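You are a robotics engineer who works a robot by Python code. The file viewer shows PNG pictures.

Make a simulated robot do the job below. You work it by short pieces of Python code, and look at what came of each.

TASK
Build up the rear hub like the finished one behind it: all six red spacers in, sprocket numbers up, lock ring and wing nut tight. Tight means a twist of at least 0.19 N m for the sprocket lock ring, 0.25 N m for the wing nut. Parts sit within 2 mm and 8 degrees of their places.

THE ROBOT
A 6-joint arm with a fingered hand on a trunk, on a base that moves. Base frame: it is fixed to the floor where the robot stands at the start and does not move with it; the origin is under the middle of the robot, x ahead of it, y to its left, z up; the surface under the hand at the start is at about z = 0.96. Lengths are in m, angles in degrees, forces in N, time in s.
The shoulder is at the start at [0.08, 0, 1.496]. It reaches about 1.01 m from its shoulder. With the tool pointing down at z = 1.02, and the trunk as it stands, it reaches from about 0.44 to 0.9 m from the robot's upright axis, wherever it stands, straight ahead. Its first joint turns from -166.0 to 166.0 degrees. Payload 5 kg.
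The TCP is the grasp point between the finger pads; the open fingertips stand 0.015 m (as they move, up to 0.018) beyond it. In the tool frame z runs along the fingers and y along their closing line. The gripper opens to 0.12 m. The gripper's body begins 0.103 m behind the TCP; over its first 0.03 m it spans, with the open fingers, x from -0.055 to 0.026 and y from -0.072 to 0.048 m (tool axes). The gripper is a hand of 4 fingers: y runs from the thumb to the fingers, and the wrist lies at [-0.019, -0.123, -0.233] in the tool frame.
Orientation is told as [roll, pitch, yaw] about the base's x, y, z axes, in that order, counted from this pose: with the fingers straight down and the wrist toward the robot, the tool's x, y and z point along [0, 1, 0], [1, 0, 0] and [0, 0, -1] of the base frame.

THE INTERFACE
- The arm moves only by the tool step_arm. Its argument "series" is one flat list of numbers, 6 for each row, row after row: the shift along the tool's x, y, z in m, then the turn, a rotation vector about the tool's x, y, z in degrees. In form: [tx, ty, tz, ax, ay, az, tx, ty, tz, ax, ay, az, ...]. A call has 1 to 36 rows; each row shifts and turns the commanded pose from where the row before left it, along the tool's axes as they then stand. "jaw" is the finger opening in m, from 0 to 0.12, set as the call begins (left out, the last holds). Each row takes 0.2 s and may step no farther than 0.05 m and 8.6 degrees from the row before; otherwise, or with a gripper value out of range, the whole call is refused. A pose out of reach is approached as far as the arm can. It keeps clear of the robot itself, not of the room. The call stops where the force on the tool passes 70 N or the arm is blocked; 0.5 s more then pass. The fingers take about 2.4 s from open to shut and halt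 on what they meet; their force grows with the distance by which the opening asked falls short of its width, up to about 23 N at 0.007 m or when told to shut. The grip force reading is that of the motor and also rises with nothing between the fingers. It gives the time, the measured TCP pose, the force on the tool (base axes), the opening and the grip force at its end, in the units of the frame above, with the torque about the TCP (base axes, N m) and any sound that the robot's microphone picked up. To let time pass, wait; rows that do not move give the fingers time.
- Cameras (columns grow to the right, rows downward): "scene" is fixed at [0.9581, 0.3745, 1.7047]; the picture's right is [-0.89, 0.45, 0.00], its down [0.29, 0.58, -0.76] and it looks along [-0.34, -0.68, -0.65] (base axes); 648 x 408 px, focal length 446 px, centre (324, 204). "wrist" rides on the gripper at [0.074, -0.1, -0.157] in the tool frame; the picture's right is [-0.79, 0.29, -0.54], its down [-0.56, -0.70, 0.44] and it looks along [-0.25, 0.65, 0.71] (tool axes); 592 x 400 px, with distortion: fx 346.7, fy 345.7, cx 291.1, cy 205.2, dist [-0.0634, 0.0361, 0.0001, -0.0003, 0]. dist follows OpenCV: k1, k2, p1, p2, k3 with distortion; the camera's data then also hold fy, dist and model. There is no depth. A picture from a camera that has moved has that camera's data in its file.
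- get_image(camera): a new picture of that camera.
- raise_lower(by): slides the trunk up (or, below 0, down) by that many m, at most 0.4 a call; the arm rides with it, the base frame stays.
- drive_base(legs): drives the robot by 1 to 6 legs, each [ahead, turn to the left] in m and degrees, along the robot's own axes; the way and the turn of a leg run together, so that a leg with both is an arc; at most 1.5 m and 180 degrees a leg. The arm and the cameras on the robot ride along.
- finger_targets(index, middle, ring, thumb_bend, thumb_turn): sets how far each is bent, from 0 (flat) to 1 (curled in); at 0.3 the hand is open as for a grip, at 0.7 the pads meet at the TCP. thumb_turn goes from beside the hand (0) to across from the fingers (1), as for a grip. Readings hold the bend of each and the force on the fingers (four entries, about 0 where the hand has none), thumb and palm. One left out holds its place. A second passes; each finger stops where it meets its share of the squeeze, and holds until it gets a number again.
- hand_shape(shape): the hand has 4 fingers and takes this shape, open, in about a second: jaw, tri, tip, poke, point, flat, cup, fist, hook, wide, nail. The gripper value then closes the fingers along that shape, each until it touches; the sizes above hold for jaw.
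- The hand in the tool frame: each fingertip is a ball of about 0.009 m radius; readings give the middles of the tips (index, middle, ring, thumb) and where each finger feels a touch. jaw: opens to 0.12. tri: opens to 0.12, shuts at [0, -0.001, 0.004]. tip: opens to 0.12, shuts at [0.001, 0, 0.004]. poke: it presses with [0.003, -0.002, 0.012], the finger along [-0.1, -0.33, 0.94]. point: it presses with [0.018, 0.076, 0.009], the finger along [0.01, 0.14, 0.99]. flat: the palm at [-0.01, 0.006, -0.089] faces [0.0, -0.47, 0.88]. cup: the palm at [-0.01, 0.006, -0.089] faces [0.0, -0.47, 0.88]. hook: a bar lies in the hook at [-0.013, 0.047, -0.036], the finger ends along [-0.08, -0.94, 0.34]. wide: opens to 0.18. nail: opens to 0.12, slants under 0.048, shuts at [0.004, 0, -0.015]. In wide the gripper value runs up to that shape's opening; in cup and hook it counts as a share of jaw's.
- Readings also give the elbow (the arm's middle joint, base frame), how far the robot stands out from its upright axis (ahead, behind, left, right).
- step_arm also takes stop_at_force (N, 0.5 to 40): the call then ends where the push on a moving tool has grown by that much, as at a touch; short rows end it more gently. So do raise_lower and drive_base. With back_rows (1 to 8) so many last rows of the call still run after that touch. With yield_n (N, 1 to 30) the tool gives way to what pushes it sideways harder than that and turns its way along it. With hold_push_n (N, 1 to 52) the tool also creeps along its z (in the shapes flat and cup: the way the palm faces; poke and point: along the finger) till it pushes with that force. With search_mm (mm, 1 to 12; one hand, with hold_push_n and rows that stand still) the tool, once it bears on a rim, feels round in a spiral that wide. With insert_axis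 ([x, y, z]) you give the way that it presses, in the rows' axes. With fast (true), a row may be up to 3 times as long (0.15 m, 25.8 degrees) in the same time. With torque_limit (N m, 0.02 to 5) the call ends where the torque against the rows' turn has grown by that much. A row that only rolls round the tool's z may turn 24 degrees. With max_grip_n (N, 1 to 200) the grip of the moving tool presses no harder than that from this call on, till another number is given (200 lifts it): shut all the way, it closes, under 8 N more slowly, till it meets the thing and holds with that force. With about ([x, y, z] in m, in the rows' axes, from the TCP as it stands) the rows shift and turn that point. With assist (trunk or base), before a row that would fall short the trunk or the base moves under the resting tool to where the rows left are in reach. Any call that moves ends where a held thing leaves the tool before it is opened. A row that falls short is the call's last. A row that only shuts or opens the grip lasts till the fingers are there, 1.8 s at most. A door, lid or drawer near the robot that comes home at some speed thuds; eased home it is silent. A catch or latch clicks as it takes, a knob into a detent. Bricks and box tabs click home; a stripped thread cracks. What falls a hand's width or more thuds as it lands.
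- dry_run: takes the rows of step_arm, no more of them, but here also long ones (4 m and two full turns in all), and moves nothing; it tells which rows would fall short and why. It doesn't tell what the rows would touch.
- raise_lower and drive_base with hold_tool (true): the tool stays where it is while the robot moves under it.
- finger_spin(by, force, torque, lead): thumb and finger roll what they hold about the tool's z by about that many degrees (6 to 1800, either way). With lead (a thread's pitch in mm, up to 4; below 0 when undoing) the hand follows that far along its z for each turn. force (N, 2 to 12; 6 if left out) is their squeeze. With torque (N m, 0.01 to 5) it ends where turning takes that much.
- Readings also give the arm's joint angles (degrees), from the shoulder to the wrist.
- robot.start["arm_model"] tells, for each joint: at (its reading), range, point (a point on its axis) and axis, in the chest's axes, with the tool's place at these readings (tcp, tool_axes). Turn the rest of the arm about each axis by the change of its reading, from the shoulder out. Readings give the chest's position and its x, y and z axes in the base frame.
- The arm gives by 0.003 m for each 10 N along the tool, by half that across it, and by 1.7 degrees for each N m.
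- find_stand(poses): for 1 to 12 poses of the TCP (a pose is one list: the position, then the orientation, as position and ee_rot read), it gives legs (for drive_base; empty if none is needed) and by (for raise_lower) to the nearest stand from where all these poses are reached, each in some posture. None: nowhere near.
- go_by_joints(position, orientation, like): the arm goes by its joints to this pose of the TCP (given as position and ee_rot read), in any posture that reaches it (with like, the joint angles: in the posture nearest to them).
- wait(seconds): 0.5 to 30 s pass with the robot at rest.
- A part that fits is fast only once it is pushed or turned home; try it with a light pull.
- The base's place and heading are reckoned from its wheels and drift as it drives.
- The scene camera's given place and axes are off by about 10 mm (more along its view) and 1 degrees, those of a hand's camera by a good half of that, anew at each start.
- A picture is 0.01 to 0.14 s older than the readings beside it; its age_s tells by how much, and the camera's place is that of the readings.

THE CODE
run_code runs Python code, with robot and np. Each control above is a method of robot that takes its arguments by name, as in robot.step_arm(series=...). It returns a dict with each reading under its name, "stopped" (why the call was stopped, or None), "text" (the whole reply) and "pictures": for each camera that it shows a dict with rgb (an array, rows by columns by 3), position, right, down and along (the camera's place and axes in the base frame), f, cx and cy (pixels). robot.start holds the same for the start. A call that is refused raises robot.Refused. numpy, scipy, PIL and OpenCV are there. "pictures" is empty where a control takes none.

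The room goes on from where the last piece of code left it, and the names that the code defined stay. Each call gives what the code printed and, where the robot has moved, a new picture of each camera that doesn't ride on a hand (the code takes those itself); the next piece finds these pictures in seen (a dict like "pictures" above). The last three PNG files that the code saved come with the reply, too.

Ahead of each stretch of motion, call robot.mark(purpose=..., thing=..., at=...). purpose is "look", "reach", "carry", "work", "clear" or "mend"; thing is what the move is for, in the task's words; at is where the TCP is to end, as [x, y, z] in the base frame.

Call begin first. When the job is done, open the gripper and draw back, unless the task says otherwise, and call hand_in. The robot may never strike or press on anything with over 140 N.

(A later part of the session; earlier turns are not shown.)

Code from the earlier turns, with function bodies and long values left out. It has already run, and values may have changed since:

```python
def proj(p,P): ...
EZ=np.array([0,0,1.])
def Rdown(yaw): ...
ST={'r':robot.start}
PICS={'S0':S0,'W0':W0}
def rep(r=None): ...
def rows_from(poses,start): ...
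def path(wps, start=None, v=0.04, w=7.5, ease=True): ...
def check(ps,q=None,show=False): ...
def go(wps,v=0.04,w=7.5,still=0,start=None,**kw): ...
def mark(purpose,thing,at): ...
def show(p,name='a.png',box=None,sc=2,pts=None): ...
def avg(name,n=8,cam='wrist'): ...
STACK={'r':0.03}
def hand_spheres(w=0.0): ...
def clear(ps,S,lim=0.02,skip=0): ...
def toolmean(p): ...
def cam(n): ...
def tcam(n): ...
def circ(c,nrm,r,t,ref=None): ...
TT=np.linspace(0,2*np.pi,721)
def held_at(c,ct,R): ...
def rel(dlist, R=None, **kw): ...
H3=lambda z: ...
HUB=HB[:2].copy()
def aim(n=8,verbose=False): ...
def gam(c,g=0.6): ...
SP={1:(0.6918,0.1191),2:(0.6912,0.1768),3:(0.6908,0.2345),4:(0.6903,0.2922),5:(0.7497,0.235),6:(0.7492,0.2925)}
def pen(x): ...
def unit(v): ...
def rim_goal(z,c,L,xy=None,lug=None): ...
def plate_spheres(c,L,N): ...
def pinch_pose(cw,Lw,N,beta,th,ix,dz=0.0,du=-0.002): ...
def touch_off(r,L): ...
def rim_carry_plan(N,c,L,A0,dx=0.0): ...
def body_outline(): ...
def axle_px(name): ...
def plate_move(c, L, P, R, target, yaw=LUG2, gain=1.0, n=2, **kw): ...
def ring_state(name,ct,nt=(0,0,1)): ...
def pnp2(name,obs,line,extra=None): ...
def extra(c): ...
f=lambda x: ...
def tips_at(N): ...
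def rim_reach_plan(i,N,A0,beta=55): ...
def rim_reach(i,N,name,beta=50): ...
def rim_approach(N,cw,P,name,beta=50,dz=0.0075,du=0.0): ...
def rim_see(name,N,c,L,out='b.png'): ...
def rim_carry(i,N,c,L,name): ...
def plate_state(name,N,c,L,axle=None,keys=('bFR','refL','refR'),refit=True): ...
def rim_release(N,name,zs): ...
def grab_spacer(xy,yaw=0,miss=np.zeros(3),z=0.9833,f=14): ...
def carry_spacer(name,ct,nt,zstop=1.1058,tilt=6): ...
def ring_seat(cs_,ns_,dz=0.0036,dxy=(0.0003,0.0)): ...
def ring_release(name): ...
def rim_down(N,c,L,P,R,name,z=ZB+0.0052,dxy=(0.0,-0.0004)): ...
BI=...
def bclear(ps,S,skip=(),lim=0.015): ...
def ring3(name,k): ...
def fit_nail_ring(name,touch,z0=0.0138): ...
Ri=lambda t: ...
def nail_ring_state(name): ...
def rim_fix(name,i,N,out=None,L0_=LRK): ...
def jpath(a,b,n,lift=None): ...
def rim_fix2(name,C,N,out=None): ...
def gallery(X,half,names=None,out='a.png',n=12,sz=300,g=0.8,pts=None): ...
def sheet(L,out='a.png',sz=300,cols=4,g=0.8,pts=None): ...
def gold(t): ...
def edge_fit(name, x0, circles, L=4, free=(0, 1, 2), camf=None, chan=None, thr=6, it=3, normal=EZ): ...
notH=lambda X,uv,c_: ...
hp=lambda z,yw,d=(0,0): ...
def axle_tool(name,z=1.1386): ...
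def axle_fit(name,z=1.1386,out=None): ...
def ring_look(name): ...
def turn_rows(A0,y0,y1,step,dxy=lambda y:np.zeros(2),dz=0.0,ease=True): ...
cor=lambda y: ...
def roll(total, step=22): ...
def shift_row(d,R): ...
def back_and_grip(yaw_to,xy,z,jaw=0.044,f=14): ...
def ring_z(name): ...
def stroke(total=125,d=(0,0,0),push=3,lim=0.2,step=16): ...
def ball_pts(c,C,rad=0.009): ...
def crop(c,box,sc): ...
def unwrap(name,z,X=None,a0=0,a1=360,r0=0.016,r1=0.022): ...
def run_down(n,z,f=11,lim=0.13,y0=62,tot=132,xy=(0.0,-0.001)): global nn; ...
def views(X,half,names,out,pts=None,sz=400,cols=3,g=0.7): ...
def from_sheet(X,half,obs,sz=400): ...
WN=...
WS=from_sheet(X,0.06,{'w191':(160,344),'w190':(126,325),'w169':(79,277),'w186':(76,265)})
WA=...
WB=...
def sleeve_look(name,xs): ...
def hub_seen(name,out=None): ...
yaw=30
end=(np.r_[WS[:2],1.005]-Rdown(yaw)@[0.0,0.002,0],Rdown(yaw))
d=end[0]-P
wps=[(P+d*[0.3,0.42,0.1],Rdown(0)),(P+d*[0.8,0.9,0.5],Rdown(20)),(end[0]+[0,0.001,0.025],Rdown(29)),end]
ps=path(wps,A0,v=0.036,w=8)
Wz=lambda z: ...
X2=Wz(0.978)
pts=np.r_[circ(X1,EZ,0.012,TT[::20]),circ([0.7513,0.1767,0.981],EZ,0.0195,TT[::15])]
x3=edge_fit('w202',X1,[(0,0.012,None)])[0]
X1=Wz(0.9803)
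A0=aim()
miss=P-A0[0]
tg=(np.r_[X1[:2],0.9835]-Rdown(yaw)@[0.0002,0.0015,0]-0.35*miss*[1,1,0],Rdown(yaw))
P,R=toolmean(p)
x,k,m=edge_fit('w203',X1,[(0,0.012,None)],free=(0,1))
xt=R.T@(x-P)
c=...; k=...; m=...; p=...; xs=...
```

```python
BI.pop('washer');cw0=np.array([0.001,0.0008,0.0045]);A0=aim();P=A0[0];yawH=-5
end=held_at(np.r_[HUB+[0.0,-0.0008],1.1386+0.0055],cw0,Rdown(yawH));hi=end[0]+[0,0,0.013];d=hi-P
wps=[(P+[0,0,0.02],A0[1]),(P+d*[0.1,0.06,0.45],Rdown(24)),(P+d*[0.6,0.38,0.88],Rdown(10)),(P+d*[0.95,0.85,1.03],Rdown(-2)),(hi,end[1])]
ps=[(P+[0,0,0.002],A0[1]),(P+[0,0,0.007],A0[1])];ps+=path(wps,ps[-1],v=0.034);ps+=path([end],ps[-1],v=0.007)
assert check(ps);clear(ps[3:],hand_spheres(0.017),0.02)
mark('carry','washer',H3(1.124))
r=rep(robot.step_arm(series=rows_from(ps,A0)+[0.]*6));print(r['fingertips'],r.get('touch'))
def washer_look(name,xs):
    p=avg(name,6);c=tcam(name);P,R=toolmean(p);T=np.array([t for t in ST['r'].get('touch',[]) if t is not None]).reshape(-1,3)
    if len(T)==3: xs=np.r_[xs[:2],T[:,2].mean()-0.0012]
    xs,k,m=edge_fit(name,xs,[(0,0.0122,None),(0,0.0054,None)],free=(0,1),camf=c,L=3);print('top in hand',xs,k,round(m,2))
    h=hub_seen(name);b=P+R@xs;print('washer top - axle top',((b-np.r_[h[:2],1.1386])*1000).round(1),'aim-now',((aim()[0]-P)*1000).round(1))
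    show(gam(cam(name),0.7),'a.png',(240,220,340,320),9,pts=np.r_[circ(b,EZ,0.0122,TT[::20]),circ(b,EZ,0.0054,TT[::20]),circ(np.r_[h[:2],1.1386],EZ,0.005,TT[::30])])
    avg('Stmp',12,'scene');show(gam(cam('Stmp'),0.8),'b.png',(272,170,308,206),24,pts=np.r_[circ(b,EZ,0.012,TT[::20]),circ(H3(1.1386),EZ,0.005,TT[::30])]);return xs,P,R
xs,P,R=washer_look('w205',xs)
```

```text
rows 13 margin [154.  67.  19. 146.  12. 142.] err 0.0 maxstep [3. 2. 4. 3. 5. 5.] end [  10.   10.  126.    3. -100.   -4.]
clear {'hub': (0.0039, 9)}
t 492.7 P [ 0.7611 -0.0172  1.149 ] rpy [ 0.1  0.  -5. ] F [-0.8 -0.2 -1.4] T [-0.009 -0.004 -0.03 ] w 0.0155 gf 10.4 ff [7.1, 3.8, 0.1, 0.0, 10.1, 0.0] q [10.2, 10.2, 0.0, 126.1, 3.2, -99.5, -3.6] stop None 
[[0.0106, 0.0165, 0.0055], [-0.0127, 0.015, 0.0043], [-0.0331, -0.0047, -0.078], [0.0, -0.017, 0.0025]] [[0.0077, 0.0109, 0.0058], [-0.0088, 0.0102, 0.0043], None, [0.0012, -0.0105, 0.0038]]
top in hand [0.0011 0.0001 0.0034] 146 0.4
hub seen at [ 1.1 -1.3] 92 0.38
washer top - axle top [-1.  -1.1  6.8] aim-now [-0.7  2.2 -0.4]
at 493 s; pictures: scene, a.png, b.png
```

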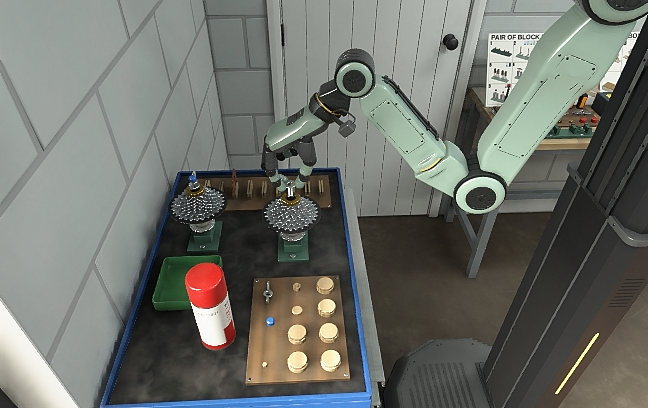

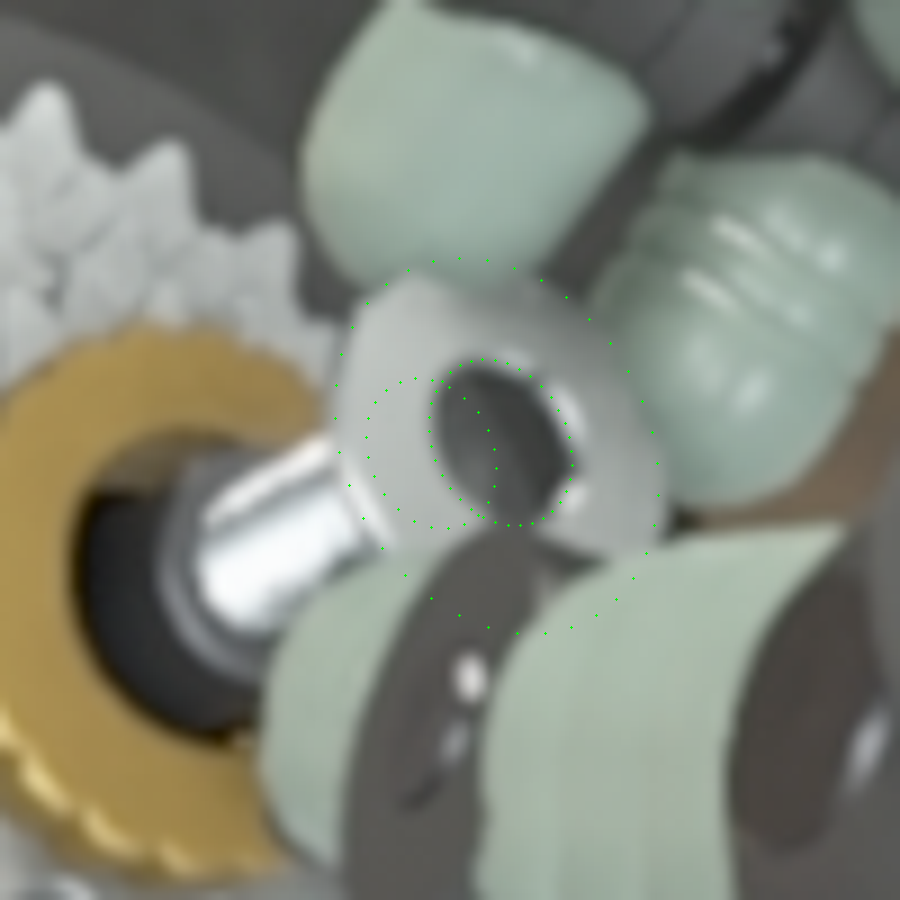

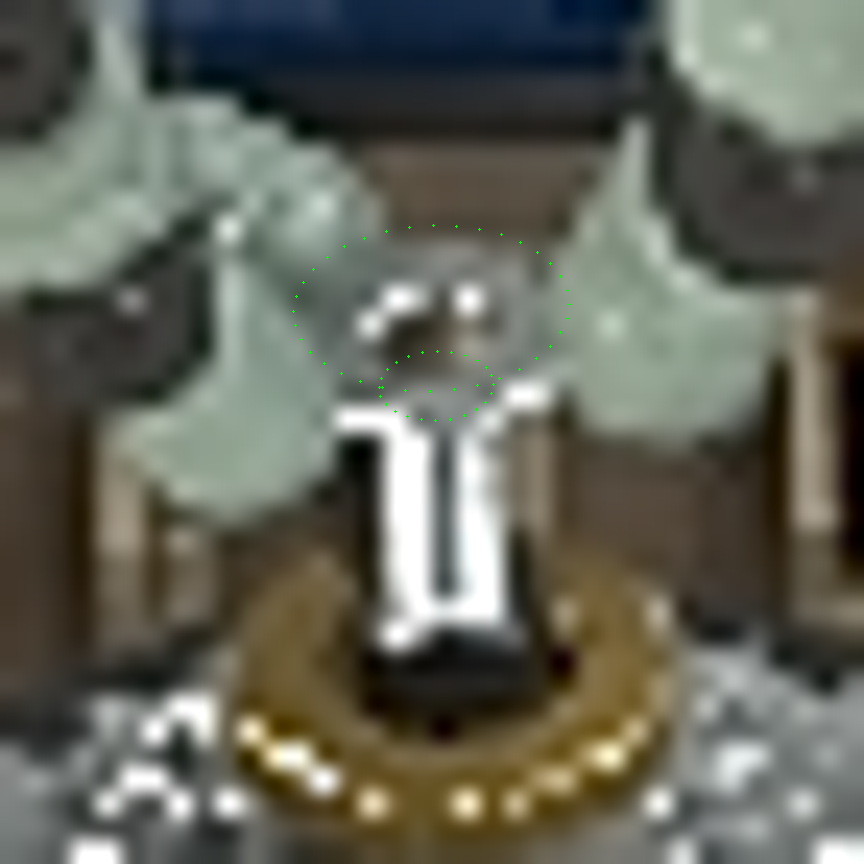

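```python
r=rel([[0.0005,0.0,-0.0015],[0.0004,0.0,-0.0015],[0,0,-0.0015],[0,0,-0.0015],[0,0,-0.0015],[0,0,0]],R,stop_at_force=1.8);print(r.get('touch'))
xs,P,R=washer_look('w206',xs)
```

```text
t 494.3 P [ 0.7622 -0.015   1.1427] rpy [ 0.1  0.  -5. ] F [-0.5  0.8  0.2] T [-0.046 -0.02   0.03 ] w 0.0157 gf 10.2 ff [6.9, 4.0, 0.1, 0.0, 10.2, 0.0] q [10.1, 9.9, 0.0, 125.6, 3.1, -98.6, -3.6] stop stopped in row 5: the force on the tool changed by as much as was asked; the commanded pose now lies on the row's line, as far along as the tool got 
[[0.0074, 0.0105, 0.0047], [-0.0076, 0.0088, 0.0046], None, [0.0002, -0.0114, 0.003]]
top in hand [ 0.0011 -0.0005  0.0029] 164 0.34
hub seen at [0.3 0.2] 88 0.41
washer top - axle top [-0.5 -0.5  1.9] aim-now [ 0.3 -0.1  0.4]
at 494 s; pictures: scene, a.png, b.png
```

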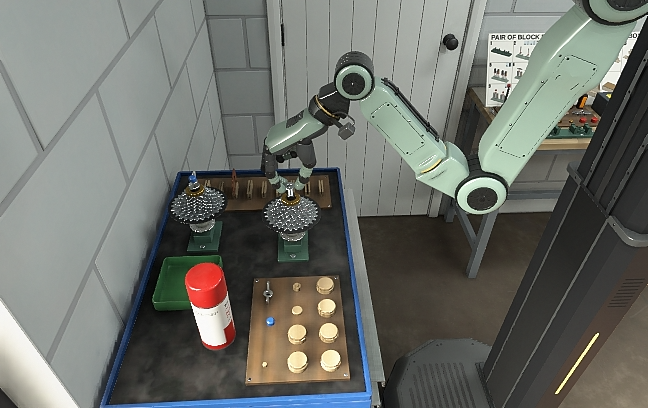

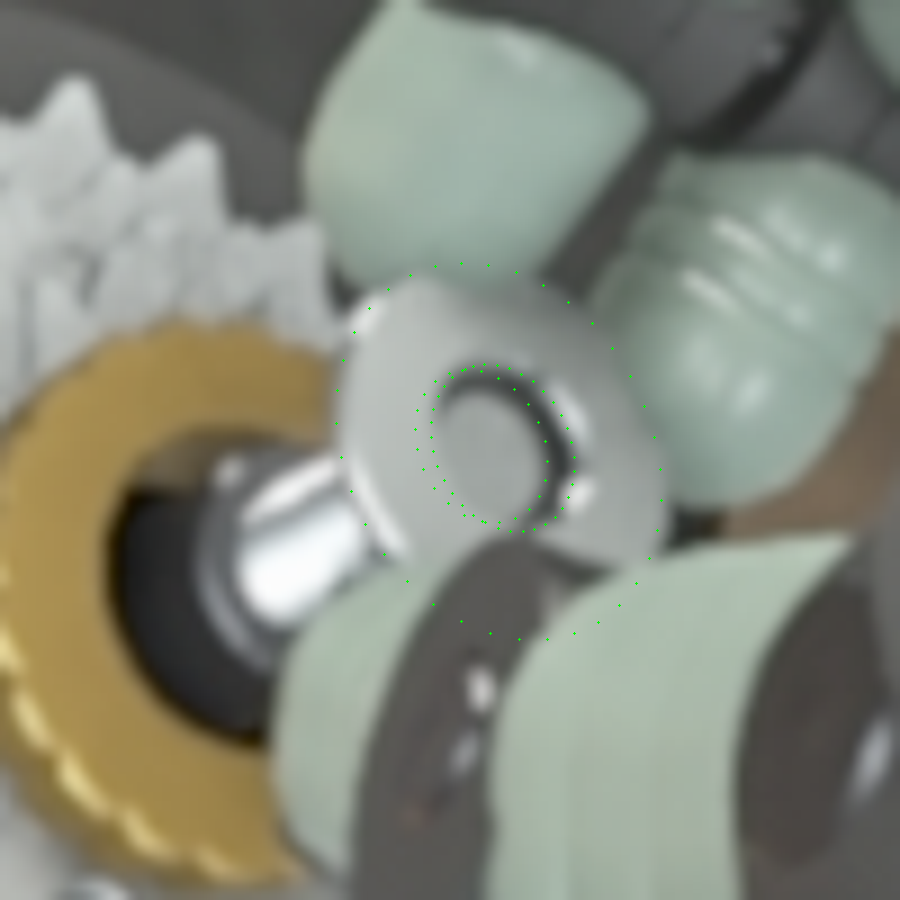

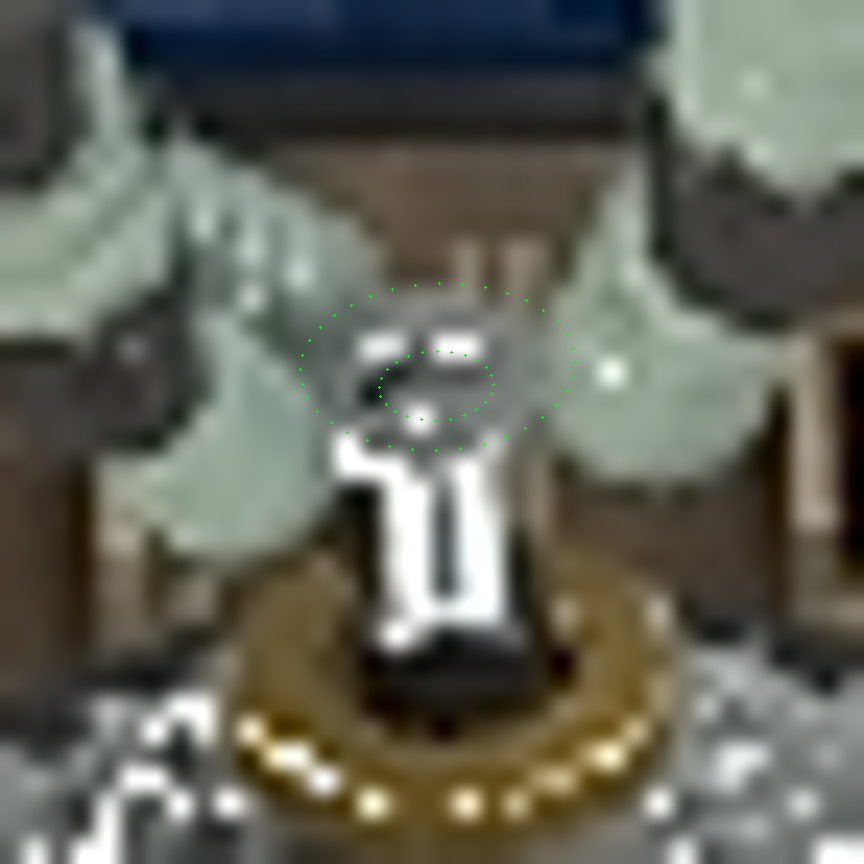

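```python
r=rel([[-0.0005,0.0001,-0.0003],[-0.0002,0.0001,-0.001],[0,0,-0.0015],[0,0,-0.0015],[0,0,0]],R,stop_at_force=2.5);print(r.get('touch'))
xs,P,R=washer_look('w207',xs)
```

```text
t 495.4 P [ 0.7601 -0.015   1.1389] rpy [ 0.1  0.  -5. ] F [ 0.2 -0.1  0.4] T [-0.01  -0.026  0.   ] w 0.0148 gf 10.0 ff [7.6, 4.0, 0.1, 0.1, 9.8, 0.0] q [10.1, 9.2, 0.0, 125.5, 3.1, -97.9, -3.6] stop None 
[[0.0078, 0.0111, 0.0057], [-0.0069, 0.0094, 0.0036], None, [0.0012, -0.0117, 0.0043]]
top in hand [0.0007 0.0006 0.0033] 152 0.67
hub seen at [0.4 0.8] 81 0.41
washer top - axle top [-0.4 -0.9 -2.9] aim-now [ 0.2 -0.4  0.5]
at 495 s; pictures: scene, a.png, b.png
```

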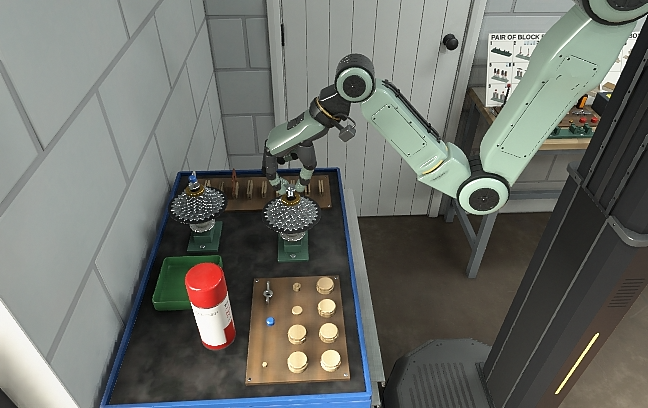

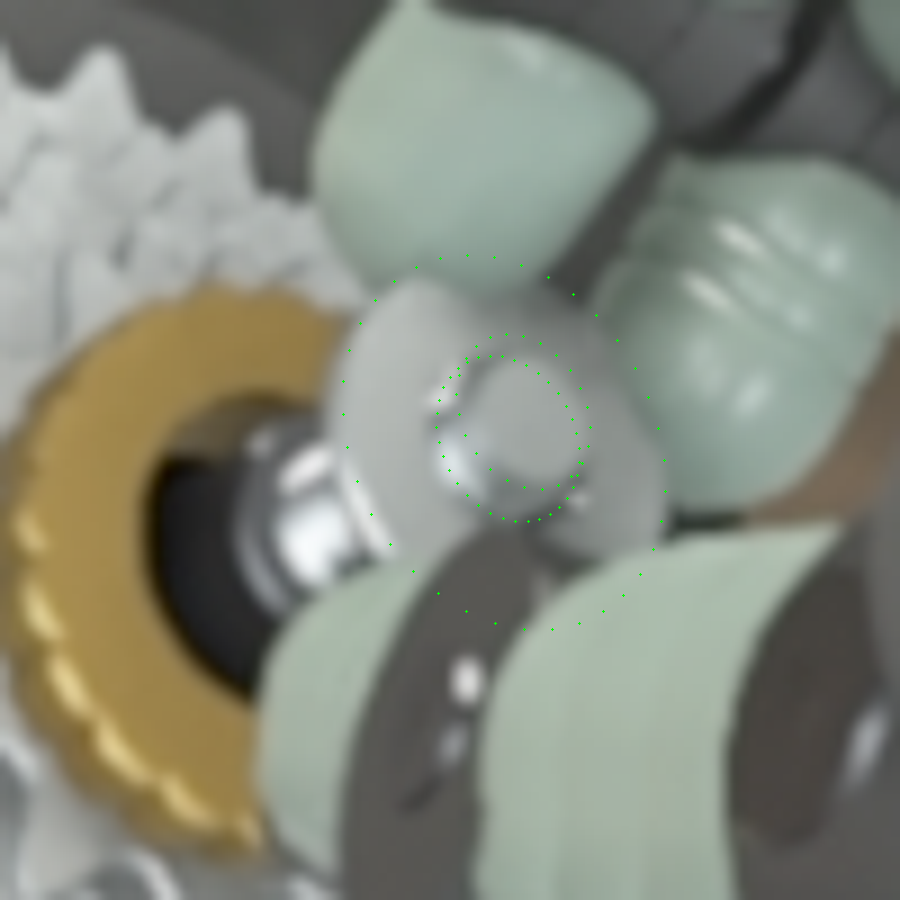

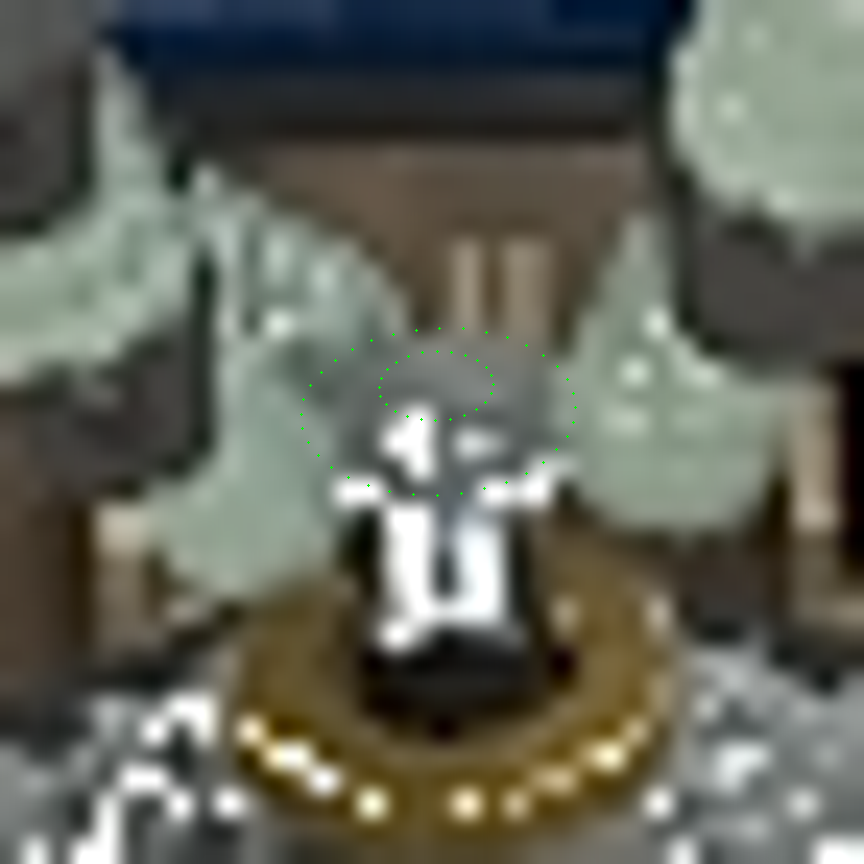

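```python
r=rel([[0,0,-0.003],[0,0,-0.004],[0,0,-0.004],[0,0,-0.002],[0,0,-0.0015],[0,0,0]],R,stop_at_force=3);print(r.get('touch'))
xs,P,R=washer_look('w208',xs)
print(WN,WA,WB)
for yaw in (-15,0,15):
    print(yaw,end=' ');e=[(np.r_[WN[:2],0.983],Rdown(yaw))];clear(e,hand_spheres(0.03),0.03);bclear(e,hand_spheres(0.03),skip=('wing','wingA','wingB'))
ln=lambda a,b:np.linspace(a,b,8)
pts=np.r_[circ(WN,EZ,0.0088,TT[::30]),circ(np.r_[WN[:2],0.9675],EZ,0.0097,TT[::30])]
views(np.r_[WN[:2],0.978],0.033,('w23','w22','w21','w191','w169','w201','w166','w40','w51','w192'),'c.png',pts,sz=400,cols=4)
```

```text
t 496.8 P [ 0.7608 -0.016   1.1259] rpy [ 0.1 -0.1 -5. ] F [ 0.8 -0.4 -0.3] T [-0.037 -0.016  0.   ] w 0.0145 gf 9.7 ff [8.2, 4.8, 0.0, 0.0, 10.0, 0.0] q [10.2, 8.0, 0.0, 124.2, 3.1, -95.4, -3.8] stop None 
[[0.0076, 0.0117, 0.0048], [-0.0064, 0.0107, 0.005], None, [0.0004, -0.012, 0.0041]]
top in hand [0.0017 0.0003 0.0034] 152 0.61
hub seen at [ 1.4 -0.9] 68 0.3
washer top - axle top [ -1.2  -0.  -16.7] aim-now [-0.2  1.1 -0.6]
[0.8121 0.137  0.9782] [0.8131 0.1602 0.9848] [0.8146 0.1179 0.9838]
-15 clear {'table': (0.0015, 0), 'board': (-0.0205, 0)}
{}
0 clear {'table': (0.0015, 0), 'board': (-0.0205, 0)}
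{}
15 clear {'table': (0.0015, 0), 'board': (-0.0205, 0)}
{}
at 497 s; pictures: scene, a.png, b.png, c.png
```

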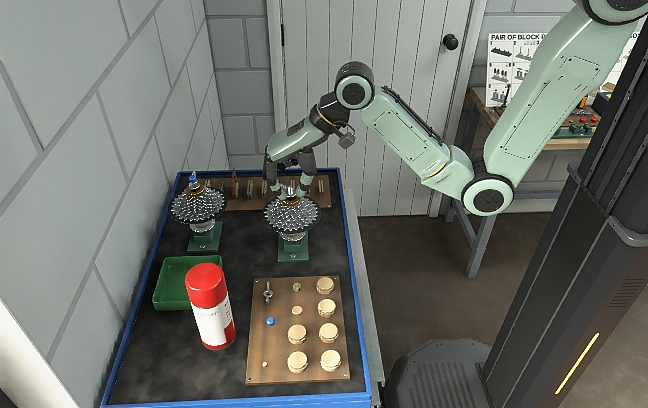

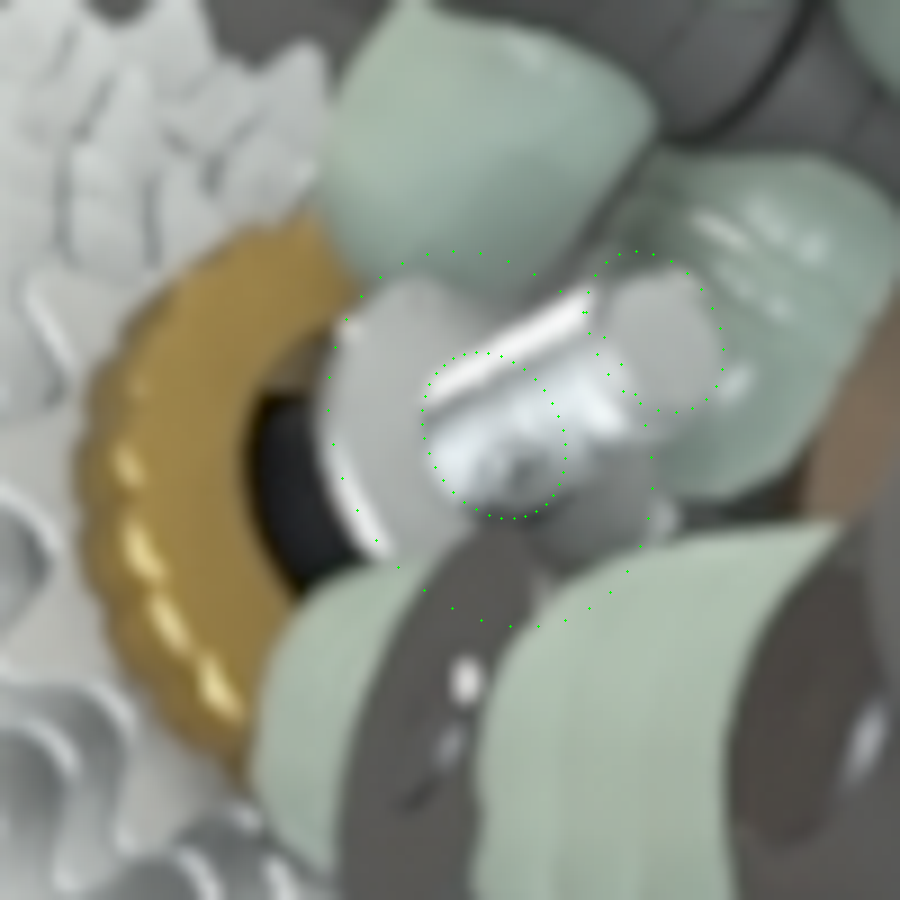

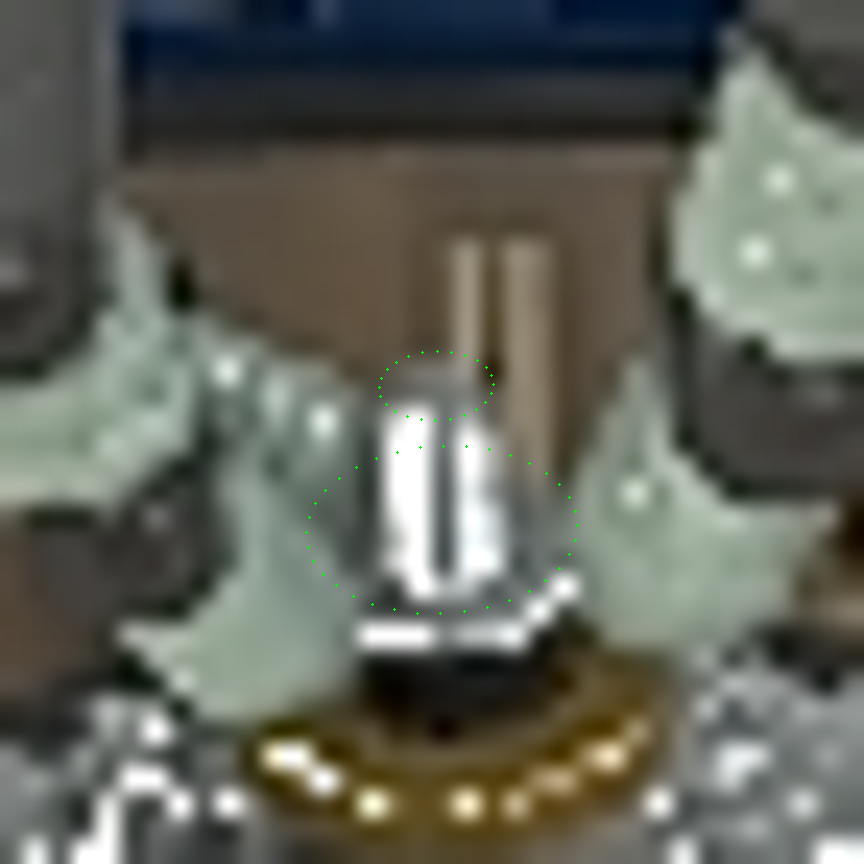

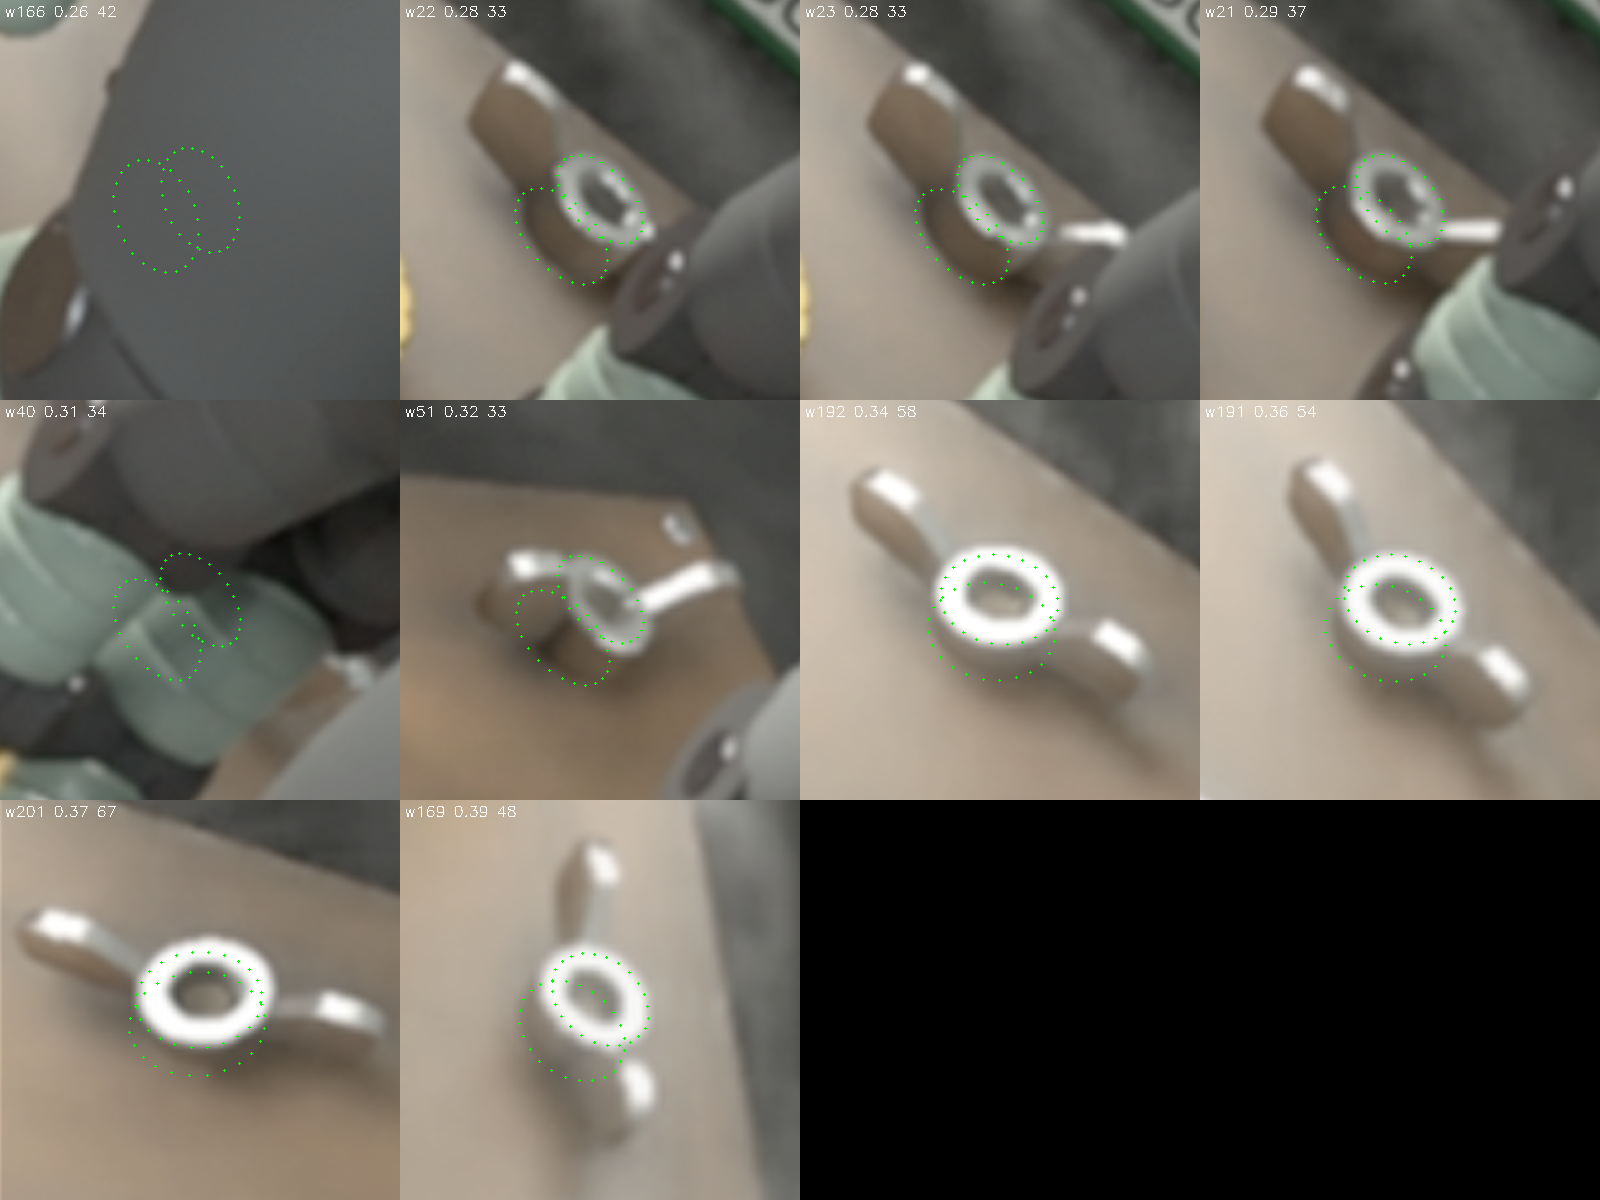

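```python
r=rel([[0,0,-0.0012],[0,0,-0.001]],R,stop_at_force=2.5)
A0=aim();P=A0[0];mark('clear','washer',H3(1.164))
ps=[A0,(P+[0,0,0.002],A0[1])];ps+=path([(np.r_[HUB+[-0.001,-0.001],1.145],Rdown(-4)),(np.r_[HUB+[0.0,0.005],1.164],Rdown(-3))],ps[-1],v=0.02)
r=rep(robot.step_arm(series=rows_from(ps,A0),jaw=0.032))
p=avg('w209',6);h=hub_seen('w209')
x,k,m=edge_fit('w209',np.r_[h[:2],1.119],[(0,0.0122,None)],L=4,free=(2,));print('washer top',x,k,m)
u=proj(cam('w209'),x)[0].astype(int);show(gam(cam('w209'),0.7),'a.png',(u[0]-45,u[1]-45,u[0]+55,u[1]+45),9,pts=circ(x,EZ,0.0122,TT[::20]))
avg('Stmp',12,'scene');show(gam(cam('Stmp'),0.8),'b.png',(272,176,308,212),24)
```

```text
t 497.9 P [ 0.761  -0.0159  1.1257] rpy [ 0.2 -0.1 -5. ] F [ 1.3 -0.1  1. ] T [ 0.025 -0.033 -0.02 ] w 0.0145 gf 9.7 ff [8.8, 4.6, 0.1, 0.0, 10.1, 0.1] q [10.2, 8.0, 0.0, 124.2, 3.1, -95.3, -3.8] stop stopped in row 2: the force on the tool changed by as much as was asked; the commanded pose now lies on the row's line, as far along as the tool got 
t 500.2 P [ 0.7598 -0.0097  1.162 ] rpy [-0.1 -0.1 -3.1] F [-0.1  0.1  0.1] T [-0.005 -0.013  0.01 ] w 0.0311 gf 0.1 ff [0.0, 0.1, 0.0, 0.1, 0.0, 0.1] q [9.7, 11.4, 0.0, 127.5, 3.9, -101.8, -4.4] stop None 
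hub seen at [-0.2 -0.5] 79 0.32
washer top [ 0.7611 -0.0145  1.1167] 82 0.700344231107261
at 500 s; pictures: scene, a.png, b.png
```

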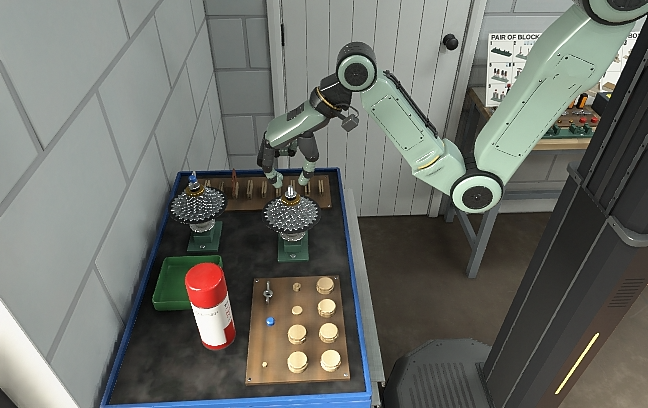

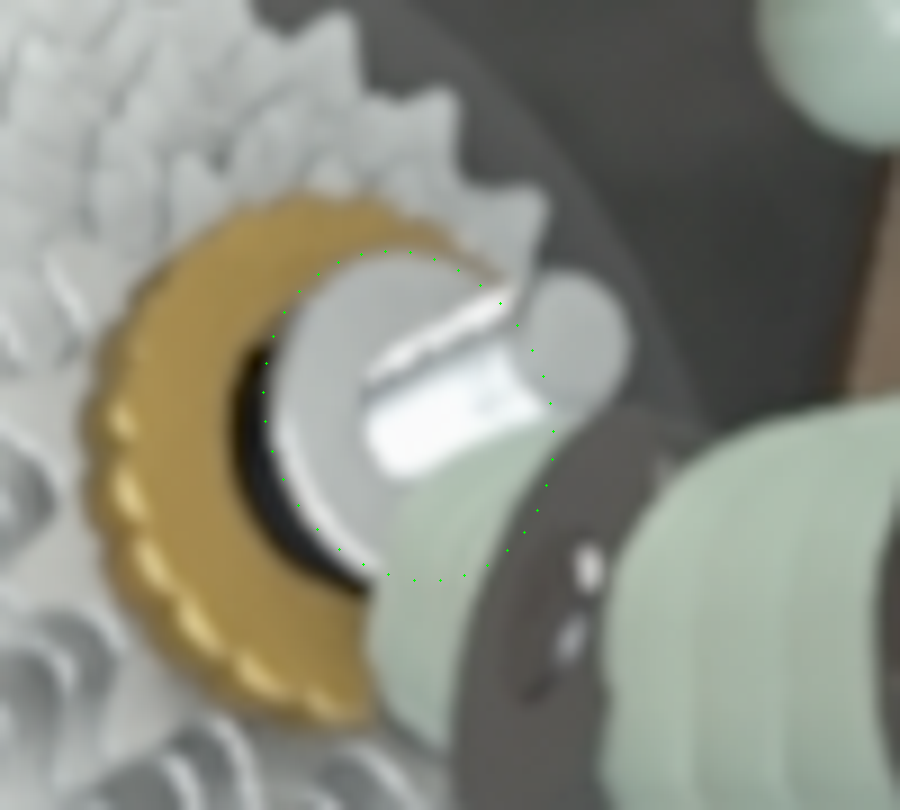

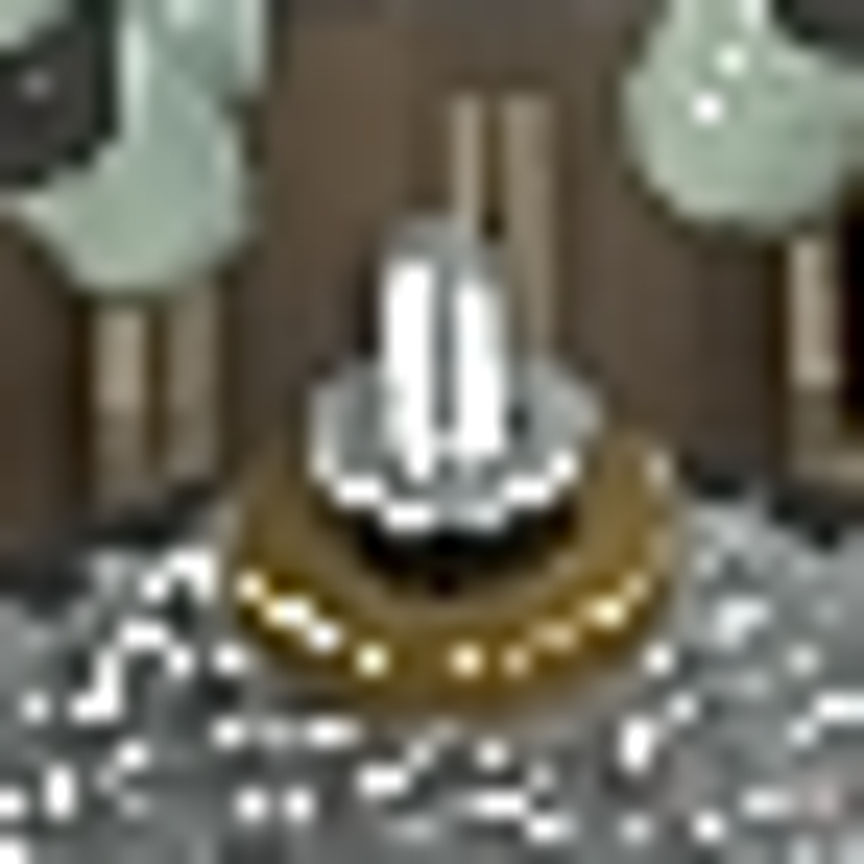

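```python
STACK['discs'].append((0.012,1.119))
avg('w210',4);avg('S210',6,'scene')
show(cam('S210'),'a.png',sc=2);show(cam('w210'),'b.png',sc=2)
print(aim())
```

```text
(array([ 0.7612, -0.0088,  1.164 ]), array([[ 0.0523,  0.9986,  0.    ],
       [ 0.9986, -0.0523, -0.    ],
       [-0.    ,  0.    , -1.    ]]))
at 500 s; pictures: scene, a.png, b.png
```

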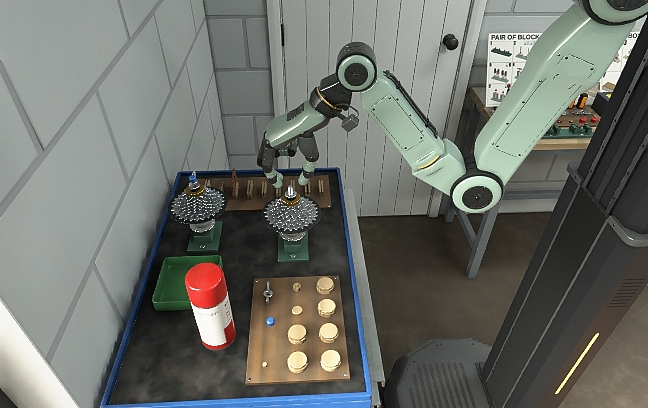

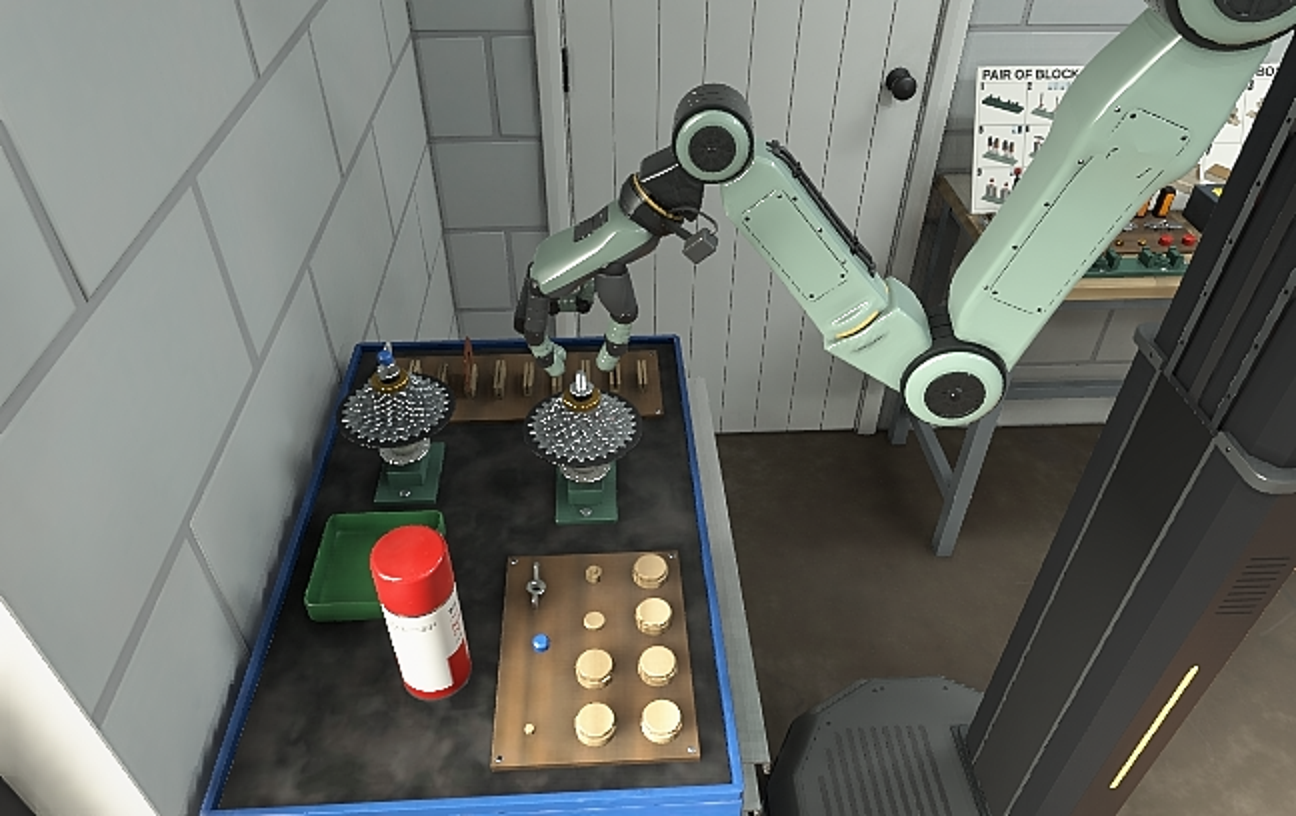

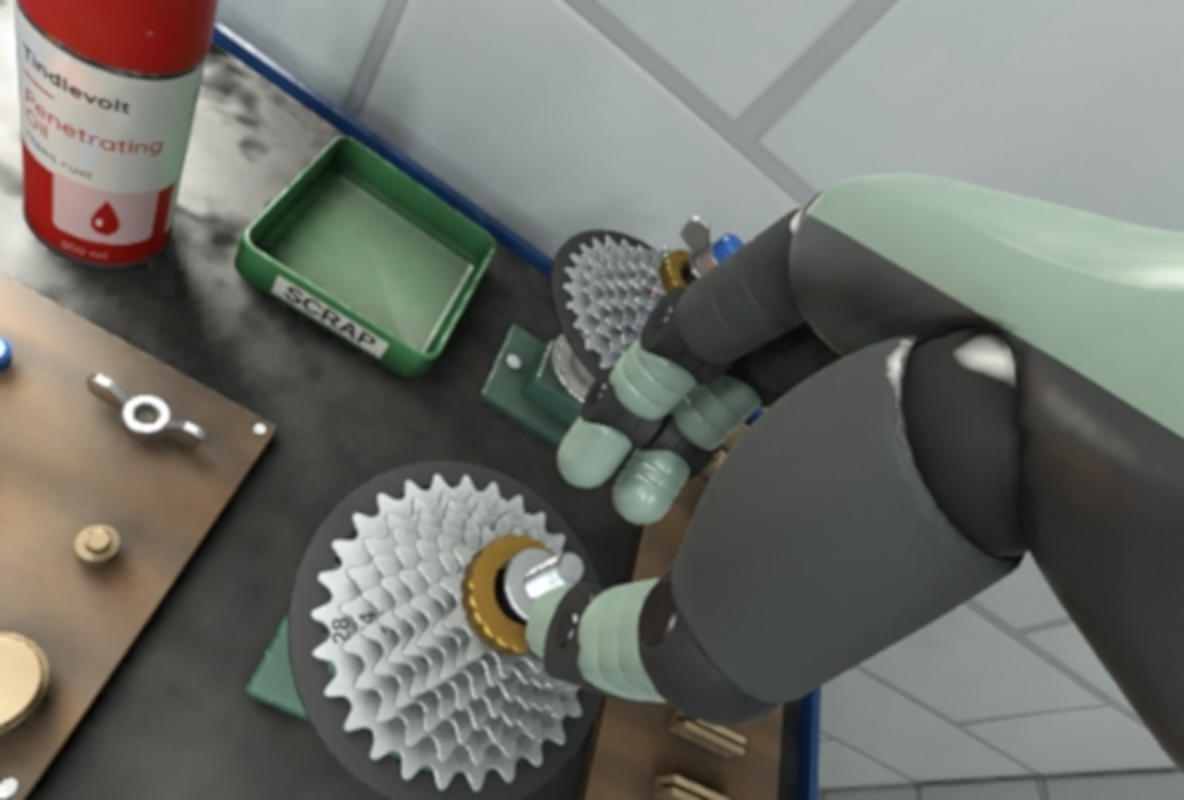

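```python
c=cam('w210')
show(gam(c,0.8),'a.png',(315,95,395,165),12)
show(gam(c,0.8),'b.png',(30,170,120,240),11)
show(cam('S210'),'c.png',(170,160,320,230),8)
print(ST['r']['fingertips'],ST['r'].keys())
print([k for k in PICS])
```

```text
[[0.0109, 0.0253, 0.0054], [-0.0112, 0.0247, 0.0059], [-0.0334, -0.0078, -0.0661], [0.0002, -0.0257, 0.0045]] dict_keys(['stopped', 'text', 'clock', 'position', 'ee_rot', 'ft_force', 'ft_torque', 'width', 'gripper_force', 'shape', 'bend', 'finger forces', 'fingertips', 'joint angles', 'elbow', "joints allow a turn about the tool's z of", 'trunk travel left (down, up)', 'robot x, y, heading', 'stands out', 'chest position', 'chest axes', 'pictures'])
['S0', 'W0', 'w1', 'w2', 'w3', 'S1', 'w4', 'w5', 'S2', 'w6', 'S3', 'w7', 'w8', 'w9', 'S4', 'tmp', 'w10', 'S5', 'w11', 'S6', 'w12', 'w13', 'w14', 'w15', 'S7', 'w16', 'w17', 'w18', 'w19', 'w20', 'w21', 'w22', 'w23', 'w24', 'S8', 'w25', 'w26', 'w27', 'w28', 'w29', 'w30', 'w31', 'w32', 'w33', 'w34', 'w35', 'w36', 'w37', 'w38', 'w39', 'w40', 'w41', 'tmp2', 'w42', 'w43', 'w44', 'w45', 'w46', 'w47', 'w48', 'w49', 'w50', 'S9', 'w51', 'w52', 'w53', 'S10', 'w54', 'w55', 'S11', 'w56', 'S12', 'w57', 'S13', 'w58', 'S14', 'w59', 'S15', 'w60', 'S16', 'w61', 'w62', 'w63', 'S17', 'w64', 'w65', 'S18', 'w66', 'S19', 'w67', 'S20', 'w68', 'S21', 'w69', 'w70', 'w71', 'w72', 'w73', 'w74', 'w75', 'w76', 'S22', 'w77', 'w78', 'w79', 'w80', 'w81', 'w82', 'w83', 'w84', 'w85', 'S23', 'w86', 'w87', 'w88', 'w89', 'w90', 'w91', 'w92', 'w93', 'Stmp', 'w94', 'w95', 'w96', 'w97', 'w98', 'w99', 'w100', 'S24', 'w101', 'w102', 'w103', 'w104', 'w105', 'w106', 'w107', 'w108', 'w109', 'w110', 'w111', 'w112', 'w113', 'w114', 'w115', 'w116', 'w117', 'w118', 'w119', 'w120', 'w121', 'w122', 'w123', 'w124', 'w125', 'w126', 'w127', 'w128',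 'w129', 'w130', 'w131', 'w132', 'w133', 'w134', 'w135', 'w136', 'w137', 'w138', 'w139', 'w140', 'w141', 'w142', 'w143', 'w144', 'w145', 'w146', 'w147', 'w148', 'w149', 'w150', 'w151', 'w152', 'w153', 'w154', 'w155', 'w156', 'w157', 'w158', 'w159', 'w160', 'w161', 'w162', 'w163', 'w164', 'w165', 'w166', 'w167', 'w168', 'w169', 'w170', 'w171', 'w172', 'w173', 'w174', 'w175', 'w176', 'w177', 'w178', 'w179', 'w180', 'w181', 'w182', 'w183', 'w184', 'w185', 'w186', 'w187', 'w188', 'w189', 'w190', 'w191', 'w192', 'w193', 'w194', 'w195', 'w196', 'w197', 'w198', 'w199', 'w200', 'w201', 'w202', 'S30', 'w203', 'w204', 'w205', 'w206', 'w207', 'w208', 'w209', 'w210', 'S210']
at 500 s; pictures: a.png, b.png, c.png
```

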